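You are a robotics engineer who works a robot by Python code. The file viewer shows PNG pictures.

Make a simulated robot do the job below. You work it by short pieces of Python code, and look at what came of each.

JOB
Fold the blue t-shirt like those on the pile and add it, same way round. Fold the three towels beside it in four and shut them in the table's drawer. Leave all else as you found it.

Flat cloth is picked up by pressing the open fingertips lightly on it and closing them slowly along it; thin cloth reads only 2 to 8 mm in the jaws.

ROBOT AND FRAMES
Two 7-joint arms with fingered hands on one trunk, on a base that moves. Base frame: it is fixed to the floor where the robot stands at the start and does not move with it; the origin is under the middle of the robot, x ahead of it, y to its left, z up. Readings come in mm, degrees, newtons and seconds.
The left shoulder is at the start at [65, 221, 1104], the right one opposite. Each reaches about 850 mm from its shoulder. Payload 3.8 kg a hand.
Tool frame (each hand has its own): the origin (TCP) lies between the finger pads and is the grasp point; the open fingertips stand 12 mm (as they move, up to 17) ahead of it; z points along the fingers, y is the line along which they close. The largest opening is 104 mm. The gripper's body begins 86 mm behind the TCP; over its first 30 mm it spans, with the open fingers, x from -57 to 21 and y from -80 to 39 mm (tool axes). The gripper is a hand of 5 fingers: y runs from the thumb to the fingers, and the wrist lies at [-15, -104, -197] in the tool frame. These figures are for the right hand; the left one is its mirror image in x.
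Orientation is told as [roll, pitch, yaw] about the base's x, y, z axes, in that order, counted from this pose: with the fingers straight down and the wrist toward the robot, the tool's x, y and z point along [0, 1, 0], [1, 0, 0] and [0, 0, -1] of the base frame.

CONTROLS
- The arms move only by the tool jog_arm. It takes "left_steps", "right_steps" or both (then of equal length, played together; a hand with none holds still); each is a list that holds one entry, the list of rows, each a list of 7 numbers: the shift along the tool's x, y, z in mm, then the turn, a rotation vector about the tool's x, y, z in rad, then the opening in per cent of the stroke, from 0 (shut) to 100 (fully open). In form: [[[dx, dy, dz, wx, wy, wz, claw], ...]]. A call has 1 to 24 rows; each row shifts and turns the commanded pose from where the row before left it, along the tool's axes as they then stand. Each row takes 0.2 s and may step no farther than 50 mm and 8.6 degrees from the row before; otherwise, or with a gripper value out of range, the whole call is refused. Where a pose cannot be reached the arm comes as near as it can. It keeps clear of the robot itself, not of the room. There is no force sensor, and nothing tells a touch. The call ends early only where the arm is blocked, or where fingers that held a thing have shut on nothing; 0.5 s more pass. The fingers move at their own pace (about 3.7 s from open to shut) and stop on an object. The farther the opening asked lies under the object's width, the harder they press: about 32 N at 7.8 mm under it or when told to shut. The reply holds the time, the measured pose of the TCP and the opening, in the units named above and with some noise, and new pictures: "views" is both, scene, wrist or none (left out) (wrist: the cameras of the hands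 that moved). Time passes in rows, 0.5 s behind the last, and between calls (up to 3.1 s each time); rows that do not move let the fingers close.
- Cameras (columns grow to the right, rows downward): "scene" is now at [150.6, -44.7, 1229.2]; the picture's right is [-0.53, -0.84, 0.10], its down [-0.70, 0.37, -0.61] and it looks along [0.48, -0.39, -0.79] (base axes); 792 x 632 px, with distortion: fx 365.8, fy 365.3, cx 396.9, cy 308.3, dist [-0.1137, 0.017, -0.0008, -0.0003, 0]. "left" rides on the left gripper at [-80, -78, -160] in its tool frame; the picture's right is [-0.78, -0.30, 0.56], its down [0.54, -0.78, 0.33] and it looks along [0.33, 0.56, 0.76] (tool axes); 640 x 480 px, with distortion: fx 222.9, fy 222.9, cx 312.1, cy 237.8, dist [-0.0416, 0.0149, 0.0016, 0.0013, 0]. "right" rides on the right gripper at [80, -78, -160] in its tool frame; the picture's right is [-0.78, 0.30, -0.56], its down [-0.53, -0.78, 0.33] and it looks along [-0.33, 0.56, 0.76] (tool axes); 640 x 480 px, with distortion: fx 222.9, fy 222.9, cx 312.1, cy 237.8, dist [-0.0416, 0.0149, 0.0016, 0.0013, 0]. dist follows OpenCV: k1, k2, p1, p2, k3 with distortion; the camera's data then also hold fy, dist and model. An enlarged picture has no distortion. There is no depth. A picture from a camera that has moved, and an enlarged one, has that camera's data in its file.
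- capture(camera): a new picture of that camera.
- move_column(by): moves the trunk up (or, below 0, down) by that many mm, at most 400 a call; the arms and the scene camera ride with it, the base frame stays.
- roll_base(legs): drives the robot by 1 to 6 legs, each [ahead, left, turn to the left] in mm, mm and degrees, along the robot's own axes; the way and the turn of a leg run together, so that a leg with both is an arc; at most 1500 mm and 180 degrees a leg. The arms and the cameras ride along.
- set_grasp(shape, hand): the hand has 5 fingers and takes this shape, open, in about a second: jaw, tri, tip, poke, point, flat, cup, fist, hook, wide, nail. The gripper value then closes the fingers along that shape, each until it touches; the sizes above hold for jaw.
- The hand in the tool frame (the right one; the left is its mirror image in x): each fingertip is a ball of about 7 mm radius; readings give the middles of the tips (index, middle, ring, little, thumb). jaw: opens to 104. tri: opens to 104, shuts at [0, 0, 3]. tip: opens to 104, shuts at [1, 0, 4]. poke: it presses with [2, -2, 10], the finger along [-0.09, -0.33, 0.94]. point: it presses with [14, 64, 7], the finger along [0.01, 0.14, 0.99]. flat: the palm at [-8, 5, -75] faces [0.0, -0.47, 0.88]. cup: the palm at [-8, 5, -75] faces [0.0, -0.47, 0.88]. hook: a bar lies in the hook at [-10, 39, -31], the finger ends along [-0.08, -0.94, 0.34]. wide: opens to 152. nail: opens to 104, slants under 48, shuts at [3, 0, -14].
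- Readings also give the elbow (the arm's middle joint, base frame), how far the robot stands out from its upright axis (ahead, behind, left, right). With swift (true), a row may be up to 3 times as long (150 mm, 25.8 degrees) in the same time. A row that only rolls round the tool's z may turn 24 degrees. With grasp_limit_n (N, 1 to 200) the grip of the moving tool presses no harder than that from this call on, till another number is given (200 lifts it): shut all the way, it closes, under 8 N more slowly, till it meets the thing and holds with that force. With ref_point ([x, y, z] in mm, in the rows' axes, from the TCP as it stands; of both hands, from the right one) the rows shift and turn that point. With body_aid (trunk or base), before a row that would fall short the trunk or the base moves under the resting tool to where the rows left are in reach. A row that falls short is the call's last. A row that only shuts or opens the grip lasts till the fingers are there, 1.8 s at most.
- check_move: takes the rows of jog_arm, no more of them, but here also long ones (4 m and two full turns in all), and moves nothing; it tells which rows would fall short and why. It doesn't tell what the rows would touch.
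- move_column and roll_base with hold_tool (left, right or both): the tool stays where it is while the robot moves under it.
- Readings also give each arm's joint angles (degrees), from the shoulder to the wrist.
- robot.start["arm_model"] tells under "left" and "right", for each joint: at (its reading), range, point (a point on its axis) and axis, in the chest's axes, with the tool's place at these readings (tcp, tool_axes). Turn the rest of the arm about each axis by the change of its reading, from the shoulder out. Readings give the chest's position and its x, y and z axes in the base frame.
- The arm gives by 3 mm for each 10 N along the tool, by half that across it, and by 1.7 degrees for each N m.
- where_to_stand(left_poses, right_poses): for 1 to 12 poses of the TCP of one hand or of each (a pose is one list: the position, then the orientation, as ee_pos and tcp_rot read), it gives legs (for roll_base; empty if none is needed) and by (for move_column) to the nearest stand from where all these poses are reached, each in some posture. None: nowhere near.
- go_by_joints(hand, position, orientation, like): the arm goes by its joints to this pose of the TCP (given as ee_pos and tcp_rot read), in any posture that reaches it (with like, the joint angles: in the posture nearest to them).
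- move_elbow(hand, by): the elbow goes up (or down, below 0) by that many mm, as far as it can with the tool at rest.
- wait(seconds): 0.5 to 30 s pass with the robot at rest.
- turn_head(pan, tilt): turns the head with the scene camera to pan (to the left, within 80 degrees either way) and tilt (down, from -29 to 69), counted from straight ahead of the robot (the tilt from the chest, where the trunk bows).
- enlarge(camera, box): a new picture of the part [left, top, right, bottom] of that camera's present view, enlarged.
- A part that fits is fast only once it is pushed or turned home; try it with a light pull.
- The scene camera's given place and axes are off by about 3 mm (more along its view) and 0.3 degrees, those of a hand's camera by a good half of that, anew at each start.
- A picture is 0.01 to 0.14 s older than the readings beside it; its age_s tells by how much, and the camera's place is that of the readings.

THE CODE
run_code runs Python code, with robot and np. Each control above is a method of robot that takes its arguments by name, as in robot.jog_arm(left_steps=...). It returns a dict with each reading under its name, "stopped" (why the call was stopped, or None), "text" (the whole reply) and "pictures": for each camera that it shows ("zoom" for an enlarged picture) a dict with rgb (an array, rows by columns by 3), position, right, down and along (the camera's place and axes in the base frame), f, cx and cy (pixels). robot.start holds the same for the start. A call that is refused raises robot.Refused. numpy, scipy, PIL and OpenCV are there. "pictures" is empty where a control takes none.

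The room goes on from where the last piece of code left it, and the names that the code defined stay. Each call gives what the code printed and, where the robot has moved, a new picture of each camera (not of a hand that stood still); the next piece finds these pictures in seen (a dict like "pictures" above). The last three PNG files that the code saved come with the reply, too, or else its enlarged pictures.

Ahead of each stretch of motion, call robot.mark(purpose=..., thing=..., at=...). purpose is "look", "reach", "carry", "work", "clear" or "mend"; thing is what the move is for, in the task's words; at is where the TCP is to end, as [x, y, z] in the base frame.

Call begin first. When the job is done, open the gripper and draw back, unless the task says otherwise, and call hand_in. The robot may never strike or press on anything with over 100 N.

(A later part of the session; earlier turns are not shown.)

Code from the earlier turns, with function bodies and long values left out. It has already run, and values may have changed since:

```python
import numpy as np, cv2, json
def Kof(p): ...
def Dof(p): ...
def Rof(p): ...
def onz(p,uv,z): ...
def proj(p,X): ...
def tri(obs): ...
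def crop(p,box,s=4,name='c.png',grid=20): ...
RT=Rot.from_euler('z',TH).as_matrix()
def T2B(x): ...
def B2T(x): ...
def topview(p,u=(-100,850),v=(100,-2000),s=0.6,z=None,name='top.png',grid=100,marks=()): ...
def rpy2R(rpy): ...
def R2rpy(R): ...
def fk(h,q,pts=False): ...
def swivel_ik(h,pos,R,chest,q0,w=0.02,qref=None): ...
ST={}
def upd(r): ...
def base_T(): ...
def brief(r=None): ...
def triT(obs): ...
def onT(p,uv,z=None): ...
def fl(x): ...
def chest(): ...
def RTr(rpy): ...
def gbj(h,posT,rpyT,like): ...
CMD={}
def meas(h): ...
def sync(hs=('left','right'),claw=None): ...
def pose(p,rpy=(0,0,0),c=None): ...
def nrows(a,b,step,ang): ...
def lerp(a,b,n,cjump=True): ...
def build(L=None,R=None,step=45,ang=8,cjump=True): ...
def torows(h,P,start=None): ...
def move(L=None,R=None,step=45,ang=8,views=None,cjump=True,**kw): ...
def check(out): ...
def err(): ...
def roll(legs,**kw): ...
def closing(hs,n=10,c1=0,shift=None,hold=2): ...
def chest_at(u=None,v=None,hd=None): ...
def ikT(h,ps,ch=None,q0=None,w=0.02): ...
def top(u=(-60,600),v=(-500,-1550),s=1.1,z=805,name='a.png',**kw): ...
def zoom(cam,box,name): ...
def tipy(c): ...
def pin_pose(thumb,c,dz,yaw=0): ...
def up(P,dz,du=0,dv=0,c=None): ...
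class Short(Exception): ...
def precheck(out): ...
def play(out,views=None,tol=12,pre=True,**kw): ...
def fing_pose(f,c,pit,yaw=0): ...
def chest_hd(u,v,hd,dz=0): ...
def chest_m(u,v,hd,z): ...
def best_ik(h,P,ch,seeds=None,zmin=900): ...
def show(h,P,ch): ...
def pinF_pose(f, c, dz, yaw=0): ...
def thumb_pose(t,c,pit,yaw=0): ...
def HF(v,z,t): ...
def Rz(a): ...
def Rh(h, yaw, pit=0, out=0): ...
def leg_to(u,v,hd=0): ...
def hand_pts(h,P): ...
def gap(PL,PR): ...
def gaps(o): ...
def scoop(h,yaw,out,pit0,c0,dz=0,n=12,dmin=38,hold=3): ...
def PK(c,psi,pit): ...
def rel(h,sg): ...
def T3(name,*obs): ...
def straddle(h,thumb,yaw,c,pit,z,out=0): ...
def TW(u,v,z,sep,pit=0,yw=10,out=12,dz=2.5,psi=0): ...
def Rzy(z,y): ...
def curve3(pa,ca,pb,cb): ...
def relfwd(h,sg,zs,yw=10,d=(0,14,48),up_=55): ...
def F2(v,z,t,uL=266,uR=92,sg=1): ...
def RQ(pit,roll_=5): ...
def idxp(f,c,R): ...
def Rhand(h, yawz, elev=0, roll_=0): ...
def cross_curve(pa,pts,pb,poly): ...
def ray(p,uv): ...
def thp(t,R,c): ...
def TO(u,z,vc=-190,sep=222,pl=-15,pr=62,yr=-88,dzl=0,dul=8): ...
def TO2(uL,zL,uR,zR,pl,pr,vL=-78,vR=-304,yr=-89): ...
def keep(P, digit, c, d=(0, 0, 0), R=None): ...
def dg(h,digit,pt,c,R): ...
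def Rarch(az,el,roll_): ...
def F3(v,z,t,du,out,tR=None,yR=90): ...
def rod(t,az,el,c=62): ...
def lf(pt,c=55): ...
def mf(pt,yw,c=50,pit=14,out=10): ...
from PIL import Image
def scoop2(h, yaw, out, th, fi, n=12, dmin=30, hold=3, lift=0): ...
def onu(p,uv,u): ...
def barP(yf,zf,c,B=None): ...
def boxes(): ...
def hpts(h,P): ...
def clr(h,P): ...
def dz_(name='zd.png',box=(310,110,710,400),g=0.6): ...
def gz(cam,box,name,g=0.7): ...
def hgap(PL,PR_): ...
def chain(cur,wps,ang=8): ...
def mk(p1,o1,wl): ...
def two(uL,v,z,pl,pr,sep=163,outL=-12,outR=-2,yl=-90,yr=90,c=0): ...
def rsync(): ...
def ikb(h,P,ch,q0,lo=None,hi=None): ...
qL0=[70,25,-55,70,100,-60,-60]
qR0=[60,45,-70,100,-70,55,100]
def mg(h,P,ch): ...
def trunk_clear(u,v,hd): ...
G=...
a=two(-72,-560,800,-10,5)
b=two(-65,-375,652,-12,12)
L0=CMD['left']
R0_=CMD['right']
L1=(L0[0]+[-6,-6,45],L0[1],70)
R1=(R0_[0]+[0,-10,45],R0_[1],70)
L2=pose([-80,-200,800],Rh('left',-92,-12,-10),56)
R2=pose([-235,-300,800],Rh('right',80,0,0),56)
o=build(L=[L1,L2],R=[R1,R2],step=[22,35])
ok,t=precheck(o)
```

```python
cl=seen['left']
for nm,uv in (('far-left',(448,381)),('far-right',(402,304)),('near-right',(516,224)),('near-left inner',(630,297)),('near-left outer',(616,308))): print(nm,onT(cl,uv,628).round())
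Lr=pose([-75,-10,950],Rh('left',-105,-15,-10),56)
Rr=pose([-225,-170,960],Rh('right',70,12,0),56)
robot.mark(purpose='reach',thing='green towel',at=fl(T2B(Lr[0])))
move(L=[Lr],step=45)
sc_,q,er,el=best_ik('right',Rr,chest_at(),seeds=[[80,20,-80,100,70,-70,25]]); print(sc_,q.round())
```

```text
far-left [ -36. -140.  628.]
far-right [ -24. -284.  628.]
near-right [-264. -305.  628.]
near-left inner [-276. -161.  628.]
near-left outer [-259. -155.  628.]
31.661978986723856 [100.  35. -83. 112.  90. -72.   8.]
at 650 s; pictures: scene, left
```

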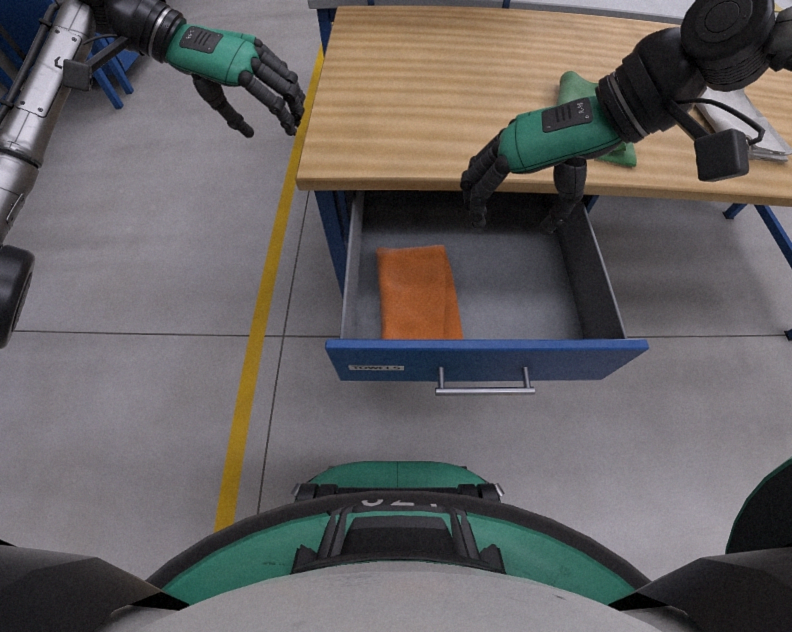

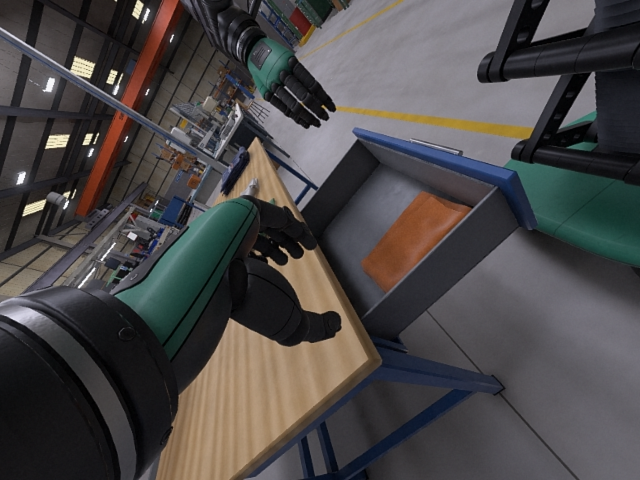

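```python
q0=np.array(ST['right_joint angles']); c,Rc=chest_at(); worst=1e9
for s in np.linspace(0,1,11):
    p,Rt,pts=fk('right',q0+(q-q0)*s,True); P=(c+Rc@p,Rc@Rt,56); cc=clr('right',P); worst=min(worst,cc[0])
    print(round(s,1),P[0].round(),R2rpy(P[1]).round(),cc,hgap(CMD['left'],P),(c+Rc@pts[3]).round())
def gbj(h,P,like=None):
    kw={} if like is None else {'like':[float(x) for x in like]}
    r=upd(robot.go_by_joints(hand=h,position=fl(T2B(P[0])),orientation=fl(R2rpy(RT@P[1])),**kw)); sync((h,)); return r
print(R2rpy(RT@meas('right')[1]),ST['right_tcp_rot'])
```

```text
0.0 [-236. -300.  949.] [-0.  0. 80.] (188, 'front', 0) 215 [-456. -603. 1298.]
0.1 [-169. -335. 1009.] [ -8. -17.  66.] (242, 'table', 3) 243 [-505. -639. 1281.]
0.2 [-117. -388. 1062.] [-12. -33.  53.] (258, 'table', 0) 301 [-543. -667. 1246.]
0.3 [ -82. -445. 1090.] [ -8. -44.  36.] (265, 'table', 0) 369 [-563. -686. 1199.]
0.4 [ -59. -480. 1087.] [  3. -48.  17.] (254, 'table', 0) 410 [-562. -694. 1150.]
0.5 [ -43. -474. 1060.] [ 13. -44.   4.] (226, 'table', 0) 401 [-541. -691. 1105.]
0.6 [ -38. -423. 1027.] [ 17. -36.   4.] (198, 'table', 0) 349 [-504. -678. 1073.]
0.7 [ -53. -340. 1001.] [ 16. -27.  14.] (184, 'table', 0) 258 [-456. -656. 1059.]
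0.8 [ -95. -254.  985.] [ 11. -16.  31.] (181, 'table', 3) 161 [-406. -625. 1066.]
0.9 [-158. -192.  972.] [ 5. -4. 50.] (189, 'table', 3) 97 [-362. -587. 1092.]
1.0 [-225. -170.  960.] [ 0. 12. 70.] (197, 'front', 1) 99 [-330. -544. 1135.]
[ 0.   0.1 56.7] [0.0, 0.1, 56.7]
at 650 s; pictures: none, as the robot has not moved
```

```python
robot.mark(purpose='reach',thing='green towel',at=fl(T2B(Rr[0])))
r=gbj('right',Rr,q); brief()
robot.mark(purpose='reach',thing='green towel',at=fl(T2B([300,-540,950])))
l1=leg_to(-600,-785,0)
r=roll([l1]); brief()
pT=top(u=(-320,460),v=(-350,-1150),s=1.0,z=820,name='a.png')
```

```text
t 655.0 stopped None base(T) [-642.9 -183.3    0. ] chest z 1134.8
  left T [-75.4  -9.9 952.4] rpyT [  10.1  -15.  -105.1] open 60.5 q [ 69.  36. -37.  69. 105. -94. -81.] elb [-366.  199. 1023.]
  right T [-225.  -170.4  960.4] rpyT [ 0.  12.  70.1] open 58.1 q [ 97.  35. -80. 112.  89. -74.   8.] elb [-329. -544. 1125.]
t 658.7 stopped None base(T) [-592.6 -800.8    1. ] chest z 1134.6
  left T [ -26.5 -620.6  952.4] rpyT [  10.1  -15.1 -104.4] open 60.5 q [ 69.  36. -37.  69. 105. -94. -81.] elb [-320. -416. 1023.]
  right T [-173.9 -782.7  961. ] rpyT [ 0.  12.  70.8] open 58.1 q [ 98.  35. -80. 112.  89. -74.   8.] elb [ -274. -1159.  1125.]
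at 659 s; pictures: scene, right, left, a.png
```

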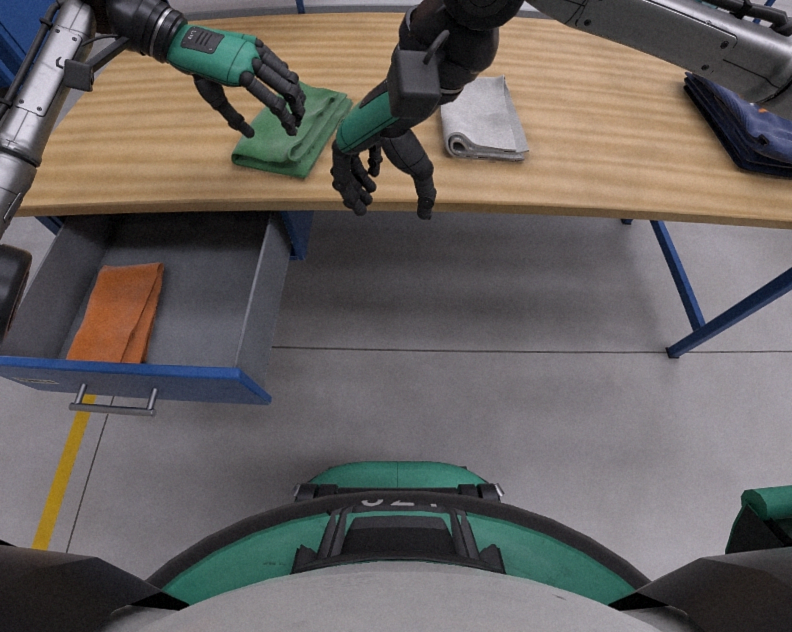

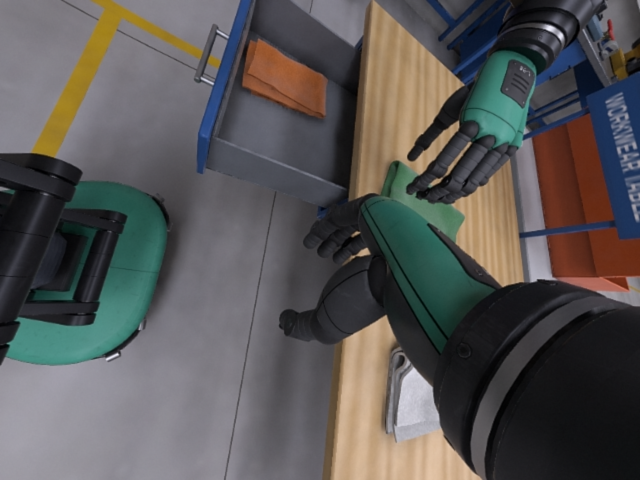

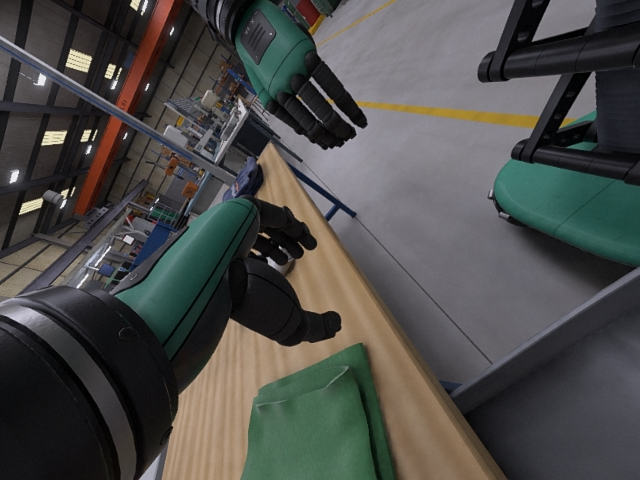

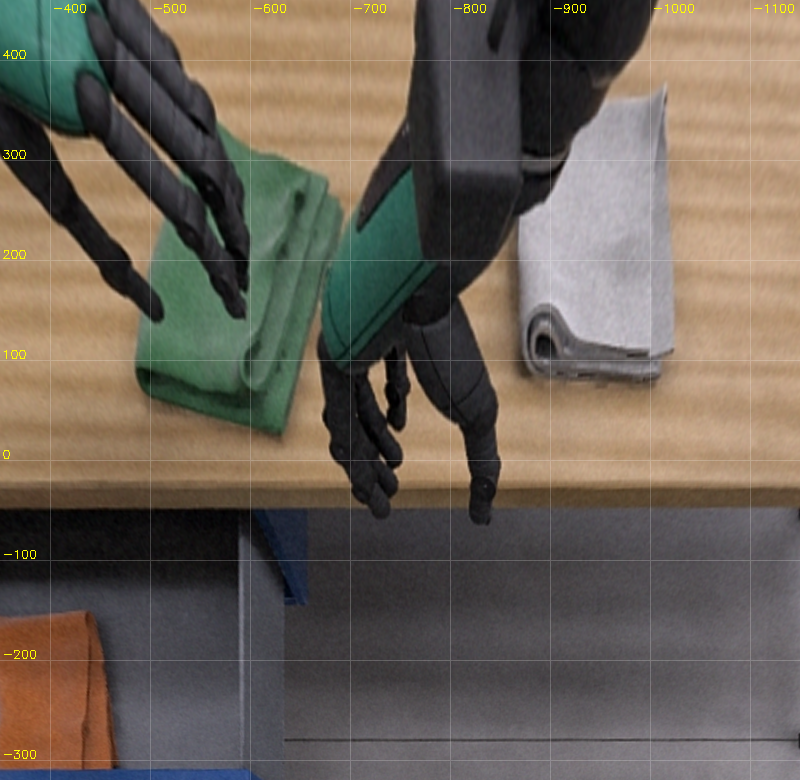

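```python
r=roll([leg_to(-272,-766,5)]); brief(); print(trunk_clear(*base_T()))
pT=top(u=(-60,460),v=(-350,-1100),s=1.1,z=820,name='a.png')
zs=gz('scene',(120,90,380,300),'zs.png',0.8)
```

```text
t 662.5 stopped None base(T) [-273.  -765.7    5.5] chest z 1134.8
  left T [ 281.3 -542.   952.4] rpyT [  10.1  -15.  -100. ] open 60.5 q [ 69.  36. -37.  69. 105. -94. -81.] elb [ -28. -360. 1023.]
  right T [ 146.6 -715.1  960.7] rpyT [ 0.1 12.  75.2] open 58.1 q [ 98.  35. -80. 112.  89. -74.   8.] elb [   75. -1096.  1125.]
46
at 662 s; pictures: scene, right, left, a.png, zs.png
```

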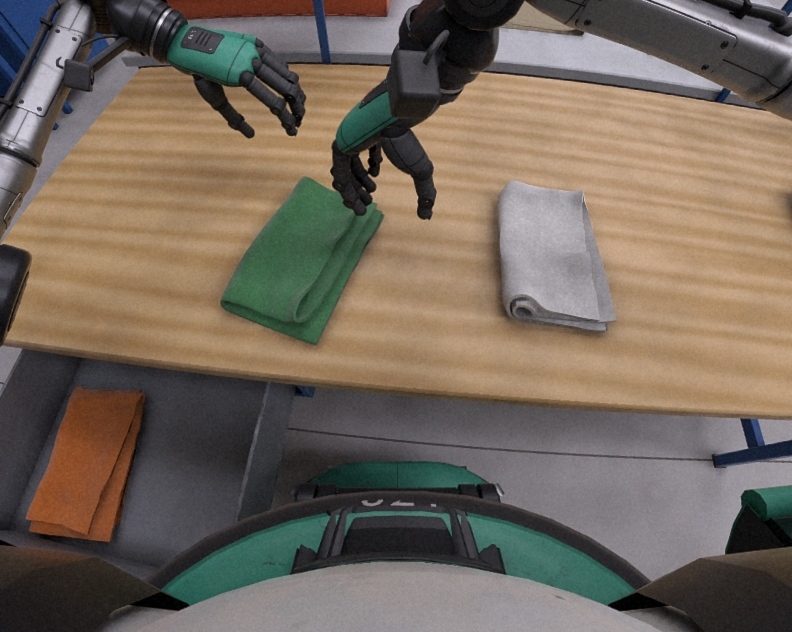

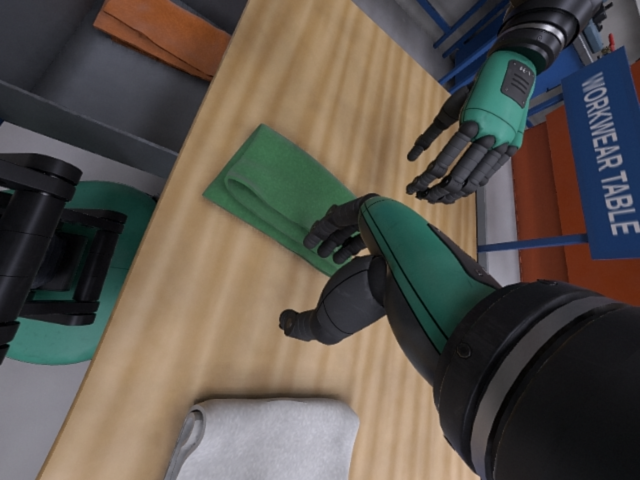

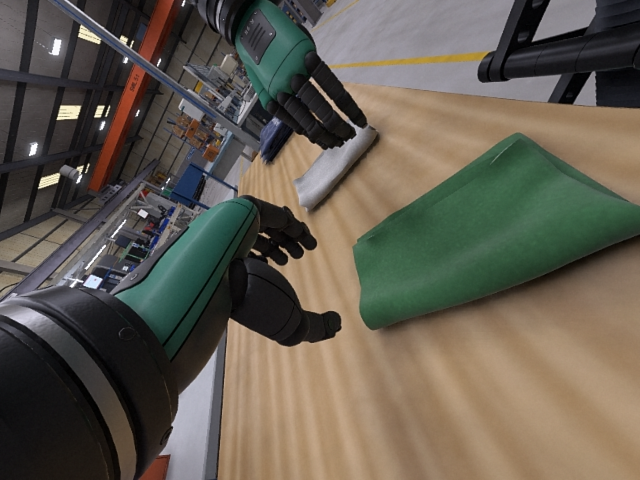

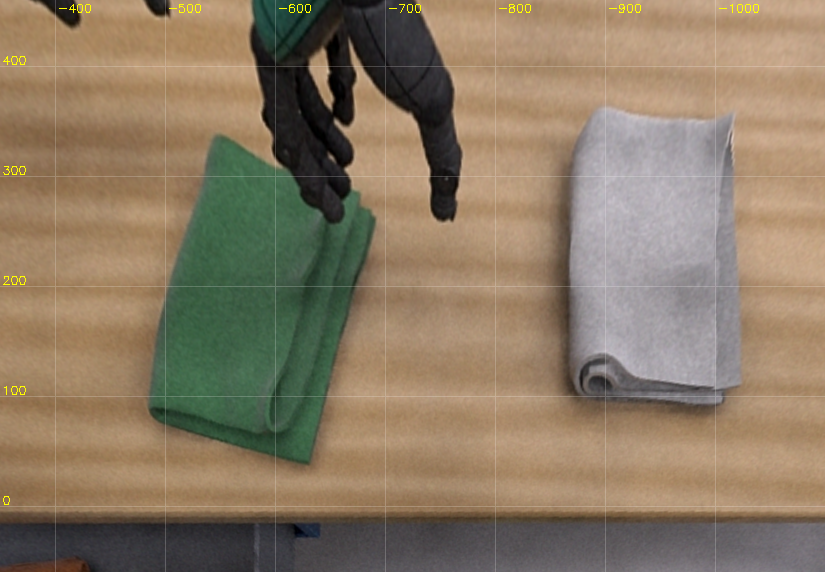

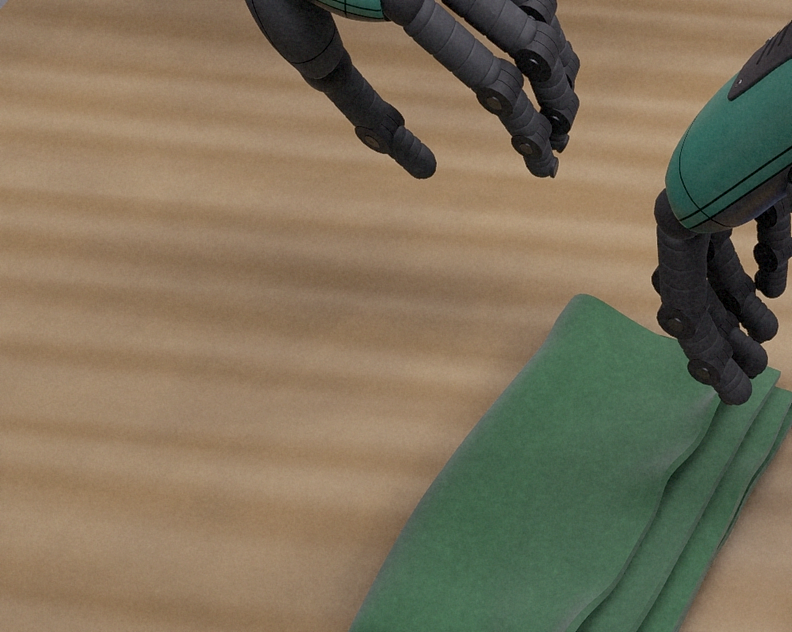

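```python
zs=gz('scene',(200,160,420,360),'zs.png',0.8); zl=gz('left',(340,120,640,345),'zl.png',0.8); zr=gz('right',(180,105,380,255),'zr.png',0.8)
```

```text
at 662 s; pictures: zs.png, zl.png, zr.png
```

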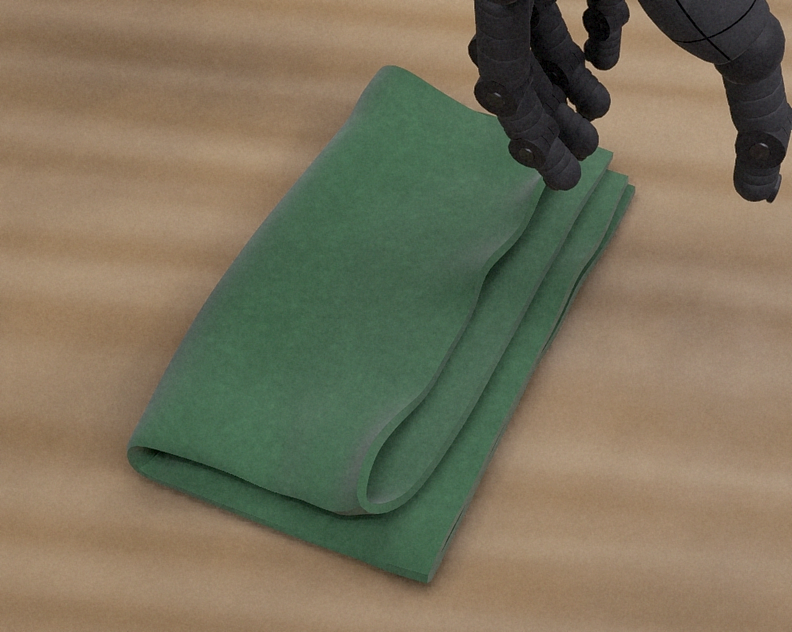

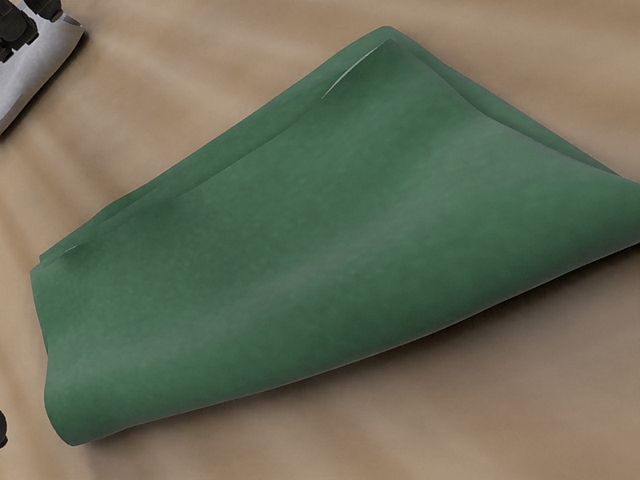

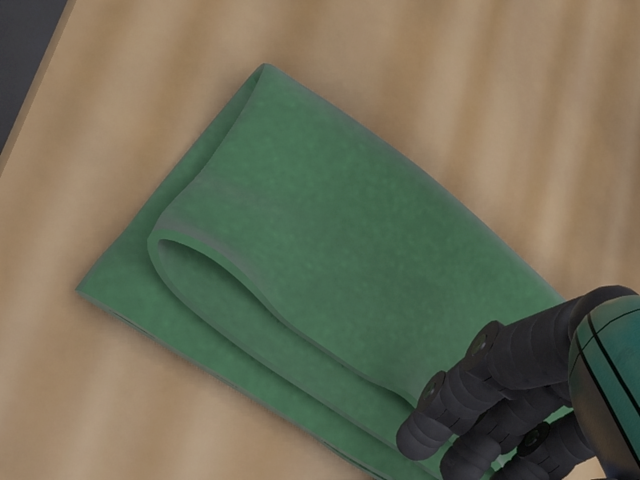

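```python
print('outer top edge')
E=curve3(zs,[(362,490),(375,450),(400,415),(435,375),(470,320),(487,272),(520,235),(542,190)],zr,[(150,245),(160,232),(200,245),(240,272),(275,315),(330,355),(385,383),(410,398)])
print('inner top edge')
E2=curve3(zs,[(385,510),(420,485),(460,420),(500,350),(540,285)],zr,[(153,262),(175,295),(220,330),(290,378),(360,420),(410,460)])
for nm,ob in (('bottom near corner',((zs,(430,578)),(zr,(78,289)))),('near nose',((zs,(130,452)),(zr,(264,64)))),('far nose',((zs,(388,68)),(zl,(62,430)))),('far inner top',((zs,(612,152)),(zl,(40,256)))),('loop',((zs,(365,497)),(zl,(392,40))))):
    T3(nm,*ob)
print('far outer corner',onT(zl,(31,272),826).round(),onT(zl,(31,272),832).round(), 'lip',onT(zl,(72,249),832).round())
for uv in [(150,405),(190,325),(230,265),(290,192),(340,130),(370,88)]: print(uv,onT(zs,uv,822).round())
for uv in [(630,245),(540,283),(440,328),(300,380),(200,408),(120,430)]: print(uv,onT(zl,uv,810).round())
```

```text
outer top edge
(362, 490) [271.4 310.6] [ 146.7 -542.   678.4] [0. 0.]
(375, 450) [158.2 234.3] [  60.7 -620.4  889. ] [0. 0.]
(400, 415) [273.1 312.7] [ 122.2 -598.9  810.4] [0. 0.]
(435, 375) [150. 245.] [  58.9 -653.4  947.8] [1.3 1.3]
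(470, 320) [150. 245.] [  58.5 -669.3  980.7] [2.3 2.3]
(487, 272) [150. 245.] [  58.6 -678.5 1003.3] [1.4 1.4]
(520, 235) [150. 245.] [  58.2 -688.6 1021.5] [3.1 3.1]
(542, 190) [150. 245.] [  58.1 -696.3 1039. ] [3. 3.]
inner top edge
(385, 510) [162.2 275.7] [  68.4 -606.5  821.1] [0. 0.]
(420, 485) [226.4 334.4] [ 110.4 -601.2  763.9] [0. 0.]
(460, 420) [318.2 394.9] [ 189.6 -594.1  694.4] [0. 0.]
(500, 350) [386.4 441.1] [ 256.2 -603.   671.3] [0.1 0.1]
(540, 285) [410. 460.] [ 225.2 -643.1  782.1] [2. 2.]
bottom near corner [  39.  -629.9  823.6] [2.8 2.8]
near nose [  78.9 -495.5  838. ] [2.9 2.9]
far nose [ 317.4 -553.6  832.5] [2.6 2.6]
far inner top [ 271.7 -678.4  829.5] [3. 3.]
loop [  62.8 -601.5  839.4] [2.7 2.7]
far outer corner [ 283. -673.  826.] [ 281. -667.  832.] lip [ 246. -654.  832.]
(150, 405) [ 110. -490.  822.]
(190, 325) [ 155. -494.  822.]
(230, 265) [ 191. -502.  822.]
(290, 192) [ 240. -519.  822.]
(340, 130) [ 285. -534.  822.]
(370, 88) [ 317. -543.  822.]
(630, 245) [  94. -489.  810.]
(540, 283) [ 118. -493.  810.]
(440, 328) [ 151. -499.  810.]
(300, 380) [ 203. -512.  810.]
(200, 408) [ 248. -527.  810.]
(120, 430) [ 292. -543.  810.]
at 662 s; pictures: none, as the robot has not moved
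```

```python
N0=np.array([85,-484,0.]); ea=np.array([0.972,-0.235,0]); eb=np.array([-0.235,-0.972,0])
def ab(X): return np.array([(X-N0)@ea,(X-N0)@eb]).round()
for nm,z,uvs in (('nose',822,[(130,452),(150,405),(190,325),(230,265),(290,192),(340,130),(375,78)]),
                 ('outer top',833,[(362,490),(375,450),(400,415),(435,375),(470,320),(487,272),(520,235),(542,190)]),
                 ('inner top',821,[(385,510),(420,485),(460,420),(500,350),(540,285),(580,210),(612,155)]),
                 ('inner bot',815,[(430,575),(480,470),(540,350),(590,262),(628,180)]),('outer bot',810,[(432,583),(585,280),(635,188)]),
                 ('near end top',828,[(140,447),(230,470),(320,508),(355,514)]),('near end bot',813,[(140,472),(280,525),(425,578)]),('far end top',828,[(395,67),(440,90),(490,115)])):
    print(nm,[tuple(ab(onT(zs,uv,z))) for uv in uvs])
print('far outer corner',ab(onT(zl,(31,272),828)),ab(onT(zl,(72,249),832)))
```

```text
nose [(np.float64(1.0), np.float64(5.0)), (np.float64(25.0), np.float64(-0.0)), (np.float64(70.0), np.float64(-7.0)), (np.float64(108.0), np.float64(-7.0)), (np.float64(159.0), np.float64(-2.0)), (np.float64(206.0), np.float64(2.0)), (np.float64(247.0), np.float64(2.0))]
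outer top [(np.float64(14.0), np.float64(115.0)), (np.float64(33.0), np.float64(111.0)), (np.float64(52.0), np.float64(114.0)), (np.float64(76.0), np.float64(119.0)), (np.float64(109.0), np.float64(122.0)), (np.float64(137.0), np.float64(118.0)), (np.float64(163.0), np.float64(124.0)), (np.float64(193.0), np.float64(123.0))]
inner top [(np.float64(13.0), np.float64(123.0)), (np.float64(29.0), np.float64(132.0)), (np.float64(64.0), np.float64(135.0)), (np.float64(105.0), np.float64(136.0)), (np.float64(146.0), np.float64(139.0)), (np.float64(197.0), np.float64(140.0)), (np.float64(237.0), np.float64(142.0))]
inner bot [(np.float64(-6.0), np.float64(152.0)), (np.float64(47.0), np.float64(151.0)), (np.float64(115.0), np.float64(152.0)), (np.float64(172.0), np.float64(155.0)), (np.float64(229.0), np.float64(154.0))]
outer bot [(np.float64(-8.0), np.float64(152.0)), (np.float64(164.0), np.float64(155.0)), (np.float64(229.0), np.float64(158.0))]
near end top [(np.float64(3.0), np.float64(12.0)), (np.float64(6.0), np.float64(54.0)), (np.float64(2.0), np.float64(100.0)), (np.float64(4.0), np.float64(115.0))]
near end bot [(np.float64(-3.0), np.float64(8.0)), (np.float64(-6.0), np.float64(80.0)), (np.float64(-8.0), np.float64(150.0))]
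far end top [(np.float64(252.0), np.float64(12.0)), (np.float64(244.0), np.float64(43.0)), (np.float64(236.0), np.float64(75.0))]
far outer corner [236. 135.] [196. 128.]
at 662 s; pictures: none, as the robot has not moved
```

```python
zo=gz('scene',(10,375,170,555),'zo.png',0.6)
pT=top(u=(-310,30),v=(-80,-400),s=2.2,z=628,name='a.png',grid=50)
im=np.array(Image.open('a.png')); Image.fromarray((255*(im/255.)**0.6).astype('uint8')).save('a.png')
```

```text
at 662 s; pictures: zo.png, a.png
```

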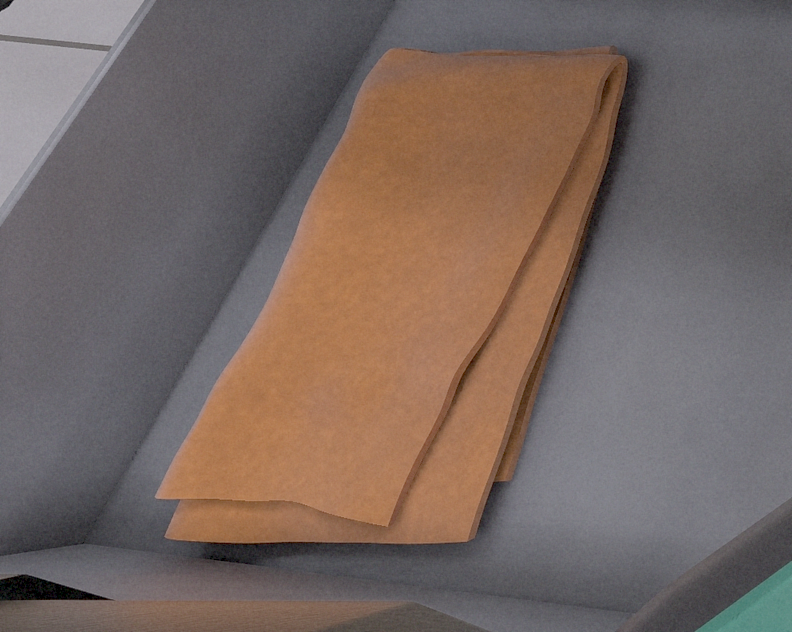

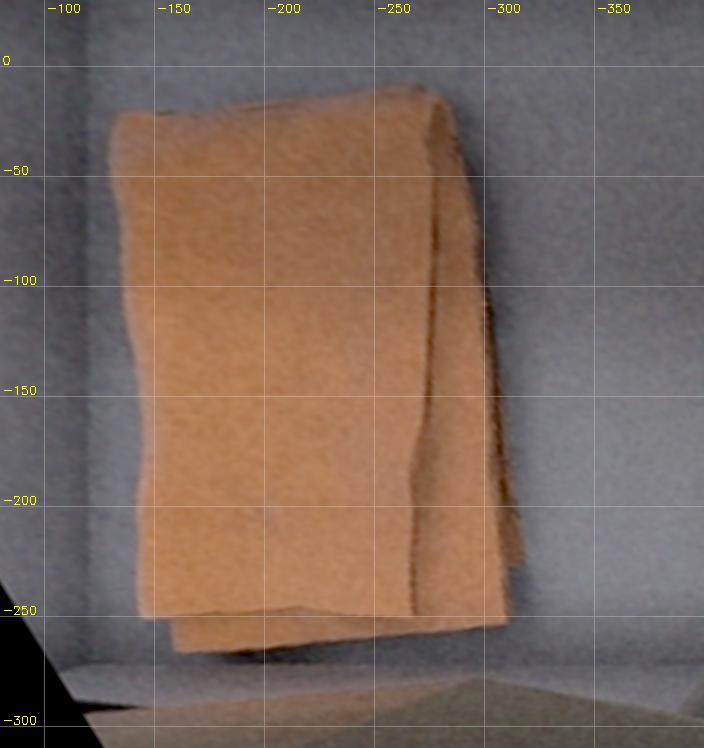

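```python
def scoop3(h,yaw,out,lo,hi,n=10,pmax=37,hold=3,dmin=30):
    # the lower digit (left: thumb, right: fingers) slides on the table toward the upper one, which stays put
    lo=np.array(lo,float); hi=np.array(hi,float); H=hi[2]-lo[2]; d0=np.linalg.norm(hi-lo); c0=(d0/2-7.3)/0.52; res=[]; s=-1 if h=='left' else 1
    for c in np.linspace(c0,0,n+1):
        d=max(2*tipy(c),dmin); p=min(np.degrees(np.arcsin(min(H/d,1))),pmax); R=Rh(h,yaw,s*p,out)
        t=hi.copy(); t[2]=lo[2]+d*np.sin(np.radians(p))
        res.append((t-R@[0,-s*d/2,3.5],R,c))
    return res+[res[-1]]*hold
def AB(a,b,z): return N0+a*ea+b*eb+[0,0,z]
sL=scoop3('left',-103.5,-10,AB(205,-17,812),AB(205,33,832))
sR=scoop3('right',76.5,3,AB(36,-23,815),AB(36,28,834),pmax=31)
for a,b in zip(sL[::3],sR[::3]): print(a[0].round(),R2rpy(a[1]).round(),round(a[2]),'|',b[0].round(),R2rpy(b[1]).round(),round(b[2]),hgap(a,b))
o=build(L=[up(sL[0],50),sL[0]],R=[up(sR[0],50),sR[0]],step=[38,15])
n0=len(o['left']); o['left']+=sL[1:]; o['right']+=sR[1:]
print(n0,precheck(o)[0],precheck(o)[1][:300]); print([hgap(a,b) for a,b in zip(o['left'],o['right'])])
```

```text
[ 282. -539.  825.] [  10.  -22. -103.] 38 | [ 120. -494.  828.] [ 3. 20. 76.] 38 38
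[ 281. -545.  825.] [  10.  -28. -103.] 26 | [ 118. -500.  828.] [ 3. 27. 76.] 27 38
[ 279. -550.  824.] [  10.  -37. -103.] 15 | [ 117. -505.  826.] [ 3. 31. 76.] 15 41
[ 279. -550.  824.] [  10.  -37. -103.] 4 | [ 117. -505.  826.] [ 3. 31. 76.] 4 41
[ 279. -550.  824.] [  10.  -37. -103.] 0 | [ 117. -505.  826.] [ 3. 31. 76.] 0 41
11 True every row is in reach
left fingertips at the last pose, as now bent (base frame): [[604.0, -684.0, 842.0], [618.0, -693.0, 845.0], [633.0, -700.0, 850.0], [647.0, -700.0, 863.0], [644.0, -640.0, 799.0]]
right fingertips at the last pose, as now bent (base frame): [[509.0, -528.0, 803.0], [522.0, -53
[95, 80, 71, 62, 60, 58, 38, 38, 38, 38, 38, 38, 38, 38, 38, 40, 41, 41, 41, 41, 41, 41, 41, 41]
at 662 s; pictures: scene
```

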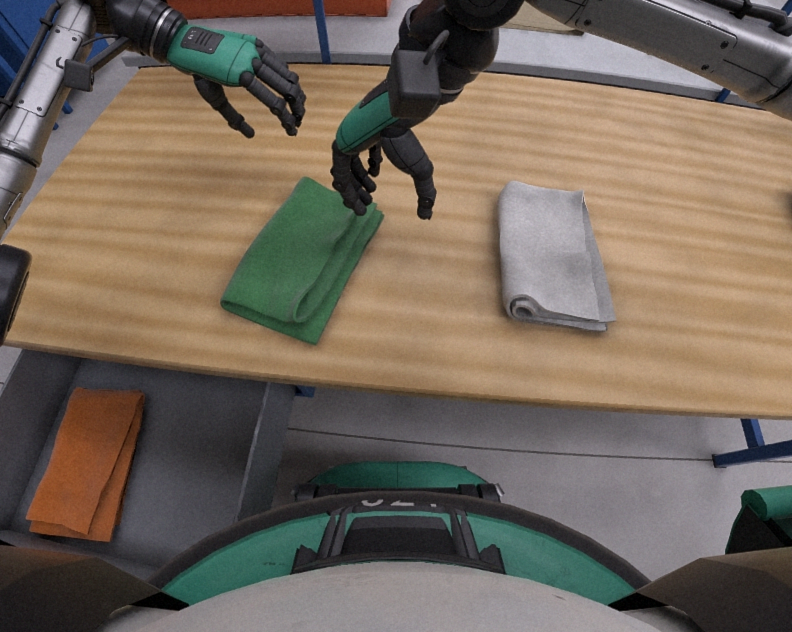

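```python
robot.mark(purpose='reach',thing='green towel',at=fl(T2B(sL[0][0])))
move(L=[up(sL[0],50),up(sL[0],6)],R=[up(sR[0],50),up(sR[0],6)],step=[38,15]); brief()
zs=gz('scene',(170,130,400,350),'zs.png',0.8); zl=gz('left',(230,150,560,400),'zl.png',0.8); zr=gz('right',(190,180,410,345),'zr.png',0.8)
```

```text
t 664.8 stopped None base(T) [-273.  -765.7    5.5] chest z 1135.3
  left T [ 281.8 -539.1  830.9] rpyT [   9.9  -21.8 -103.6] open 38.8 q [  62.   29.  -37.   51.  105.  -94. -102.] elb [ -26. -390.  988.]
  right T [ 119.6 -493.2  833.3] rpyT [ 2.9 20.5 76.5] open 39.4 q [ 90. -15. -92.  62.  82. -69.   7.] elb [  65. -848. 1081.]
at 665 s; pictures: scene, right, left, zs.png, zl.png, zr.png
```

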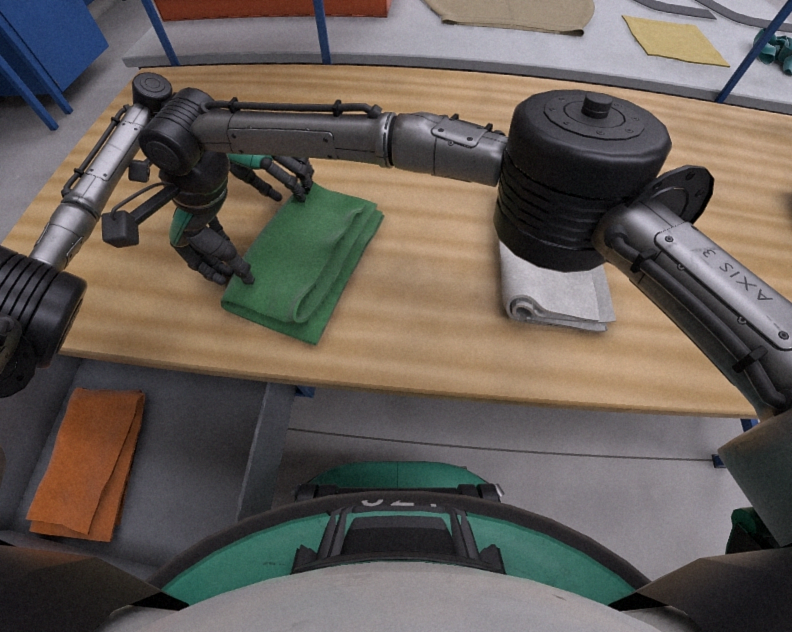

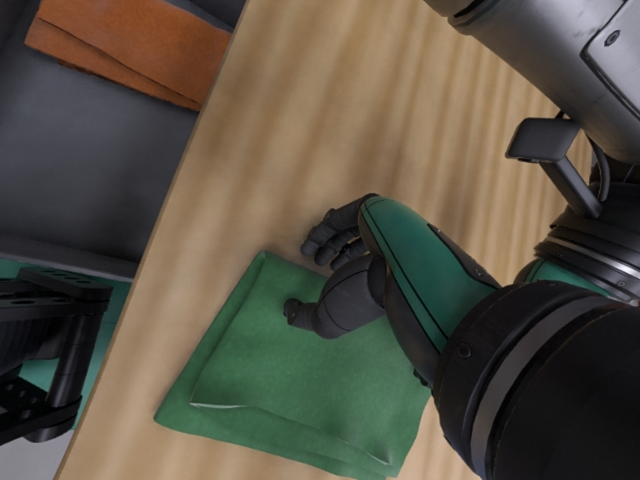

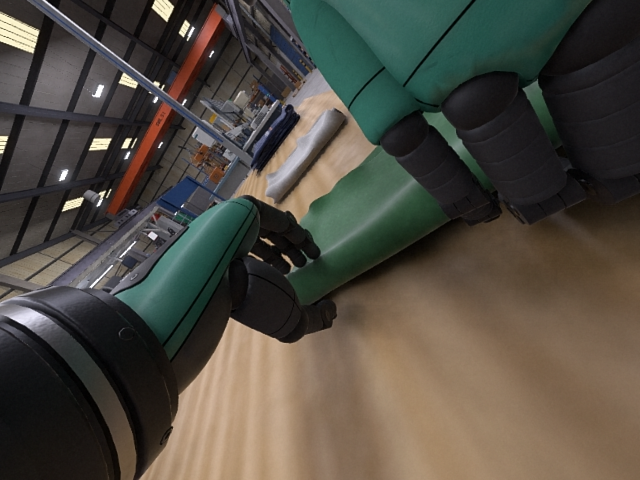

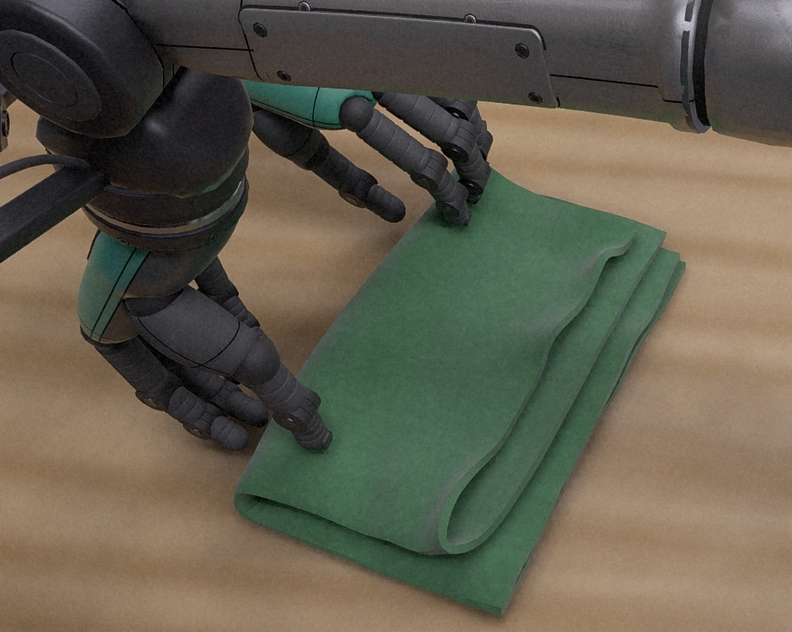

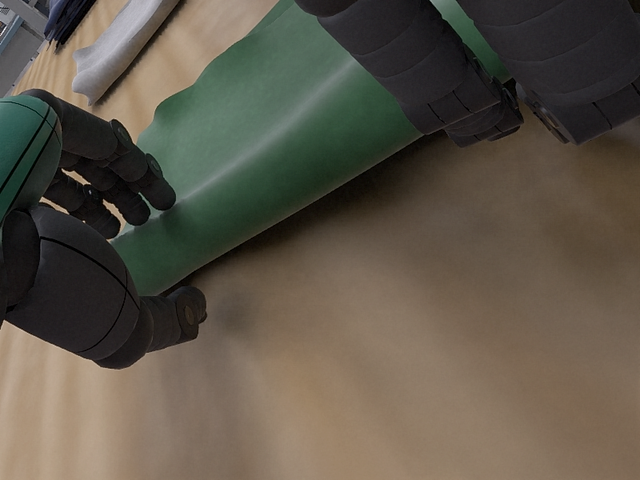

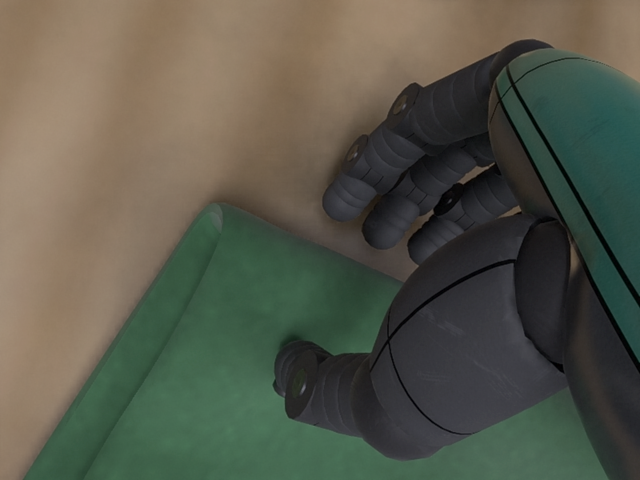

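```python
play({'left':[up(sL[0],-0.7)]+[up(P,-0.7) for P in sL[1:]],'right':[up(sR[0],0.3)]+[up(P,0.3) for P in sR[1:]]},grasp_limit_n=15); brief(); err()
zs=gz('scene',(170,130,400,350),'zs.png',0.8); zl=gz('left',(230,150,560,400),'zl.png',0.8); zr=gz('right',(190,180,410,345),'zr.png',0.8)
```

```text
t 668.5 stopped None base(T) [-273.  -765.7    5.5] chest z 1134.6
  left T [ 277.6 -550.3  824.3] rpyT [   9.8  -37.1 -103.5] open 10.2 q [  63.   23.  -32.   33.  112. -101. -110.] elb [  -9. -416.  988.]
  right T [ 117.  -504.6  826.8] rpyT [ 2.7 30.8 76.4] open 13.9 q [ 88. -23. -90.  48.  81. -80.   2.] elb [  44. -812. 1076.]
  left meas-cmd [-1.5  0.1  1.2] deg [-0.1  0.2 -0.1] open 10.2 tips [[-5.7, 12.8, 3.9], [10.9, 11.8, 3.3], [28.2, 7.6, 0.8], [42.2, 9.2, -12.5], [1.8, -9.5, 1.0]]
  right meas-cmd [-0.1  0.8  0.8] deg [ 0.1 -0.3  0.1] open 13.9 tips [[6.5, 16.6, 3.8], [-11.1, 14.0, 3.3], [-28.6, 9.8, 1.1], [-42.4, 11.0, -12.4], [0.3, -6.2, 0.6]]
at 669 s; pictures: scene, right, left, zs.png, zl.png, zr.png
```

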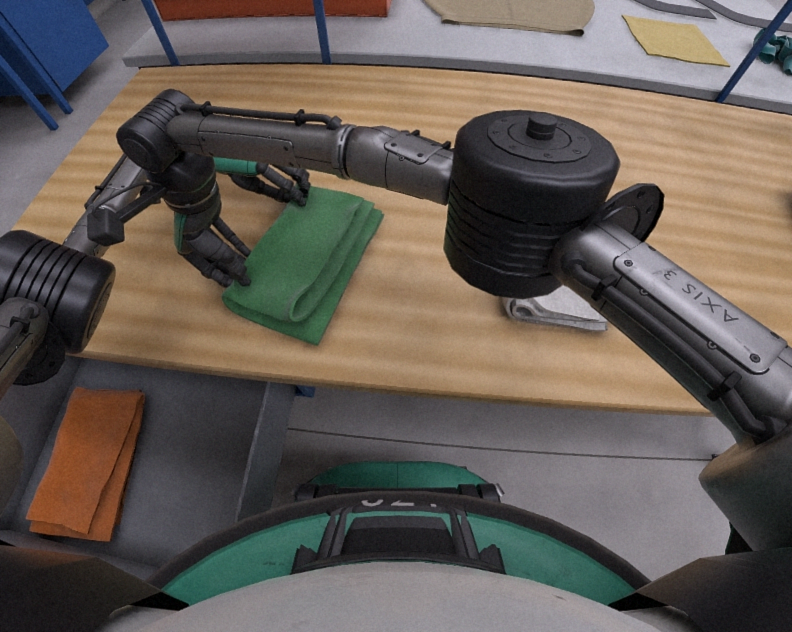

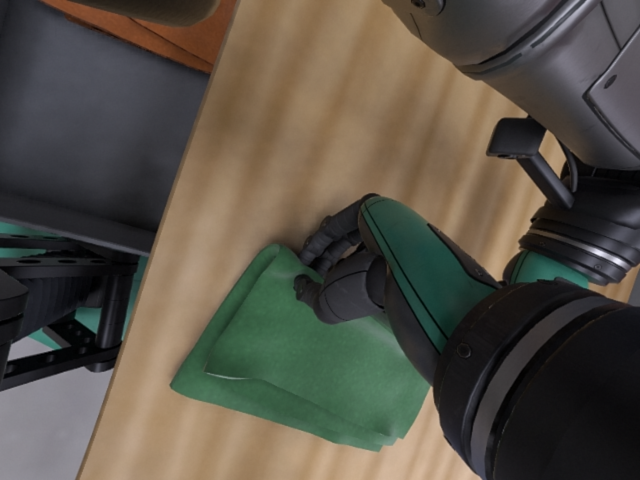

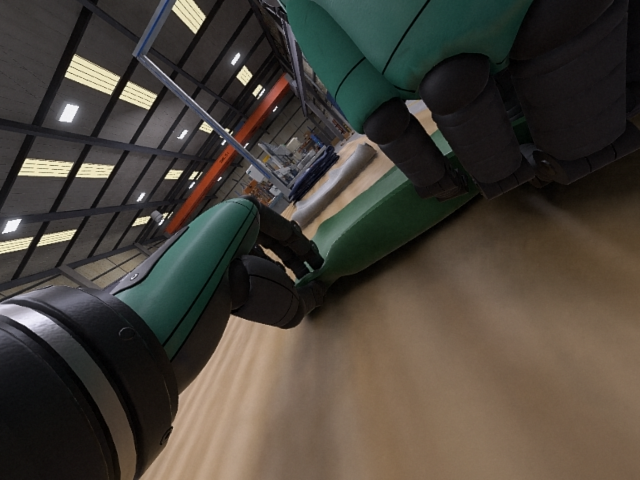

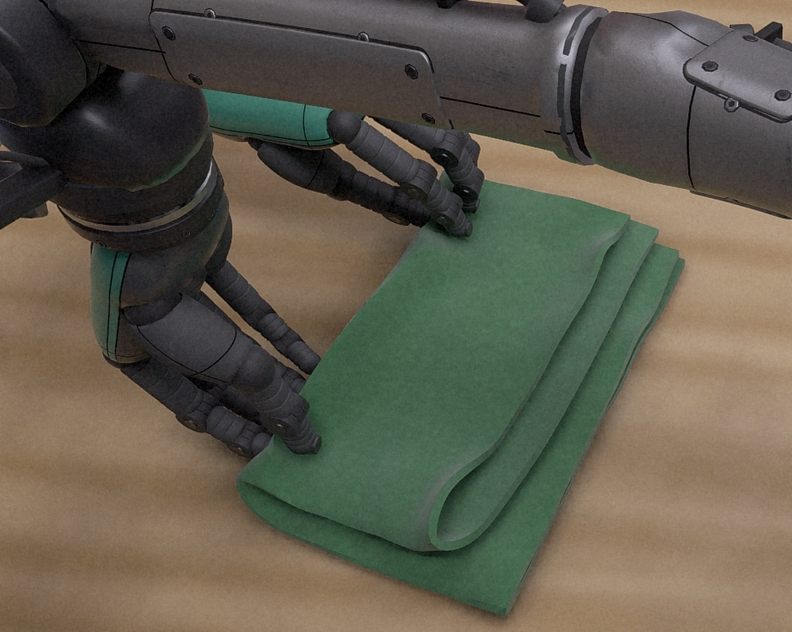

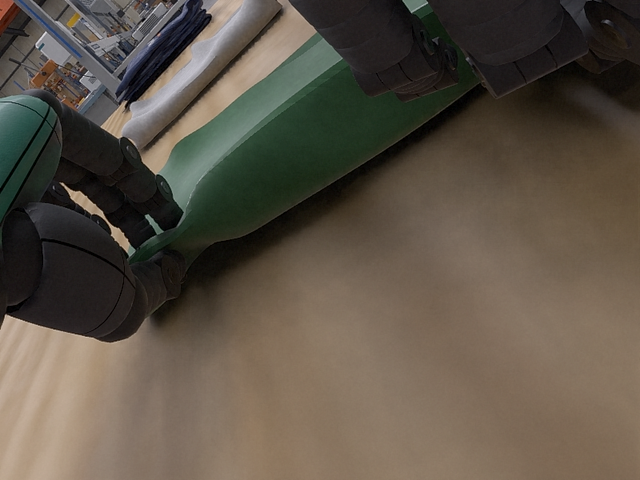

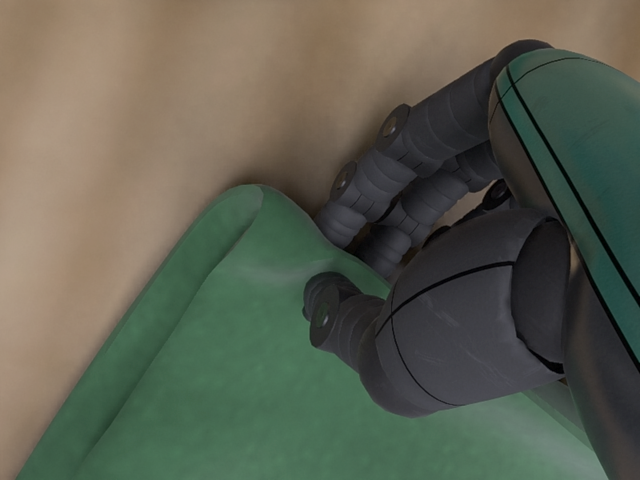

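```python
L0=CMD['left']; R0_=CMD['right']
L1=(L0[0]+12*eb+[0,0,45],Rh('left',-103.5,-30,-10),0); R1=(R0_[0]+12*eb+[0,0,45],Rh('right',76.5,25,2),0)
L2=(L0[0]+45*eb+[0,0,150],Rh('left',-103.5,-14,-10),0); R2=(R0_[0]+45*eb+[0,0,150],Rh('right',76.5,10,0),0)
robot.mark(purpose='carry',thing='green towel',at=fl(T2B(L2[0])))
move(L=[L1,L2],R=[R1,R2],step=[14,22]); brief(); err()
zs=gz('scene',(170,90,430,330),'zs.png',0.8); zl=gz('left',(230,150,620,440),'zl.png',0.7); zr=gz('right',(150,180,430,390),'zr.png',0.8)
```

```text
t 671.0 stopped None base(T) [-273.  -765.7    5.5] chest z 1135.8
  left T [ 267.4 -594.9  973.3] rpyT [   9.8  -13.9 -103.5] open 6.5 q [ 70.  33. -38.  75. 104. -94. -75.] elb [ -16. -374. 1024.]
  right T [ 106.  -550.2  977. ] rpyT [-0.3 10.1 76.4] open 12.2 q [102.   5. -83.  93.  85. -71.  18.] elb [  98. -946. 1149.]
  left meas-cmd [-1.3 -0.7  0.2] deg [ 0.1  0.2 -0. ] open 6.5 tips [[-6.5, 10.5, 3.5], [11.2, 11.2, 3.7], [27.2, 4.8, 1.0], [43.4, 6.2, -12.1], [1.4, -8.9, 2.0]]
  right meas-cmd [-0.4 -1.   1. ] deg [-0.2 -0.3 -0. ] open 12.2 tips [[6.5, 16.6, 3.8], [-11.1, 14.0, 3.3], [-26.9, 9.8, 1.7], [-41.9, 10.5, -12.4], [0.2, -4.8, -0.3]]
at 672 s; pictures: scene, right, left, zs.png, zl.png, zr.png
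```

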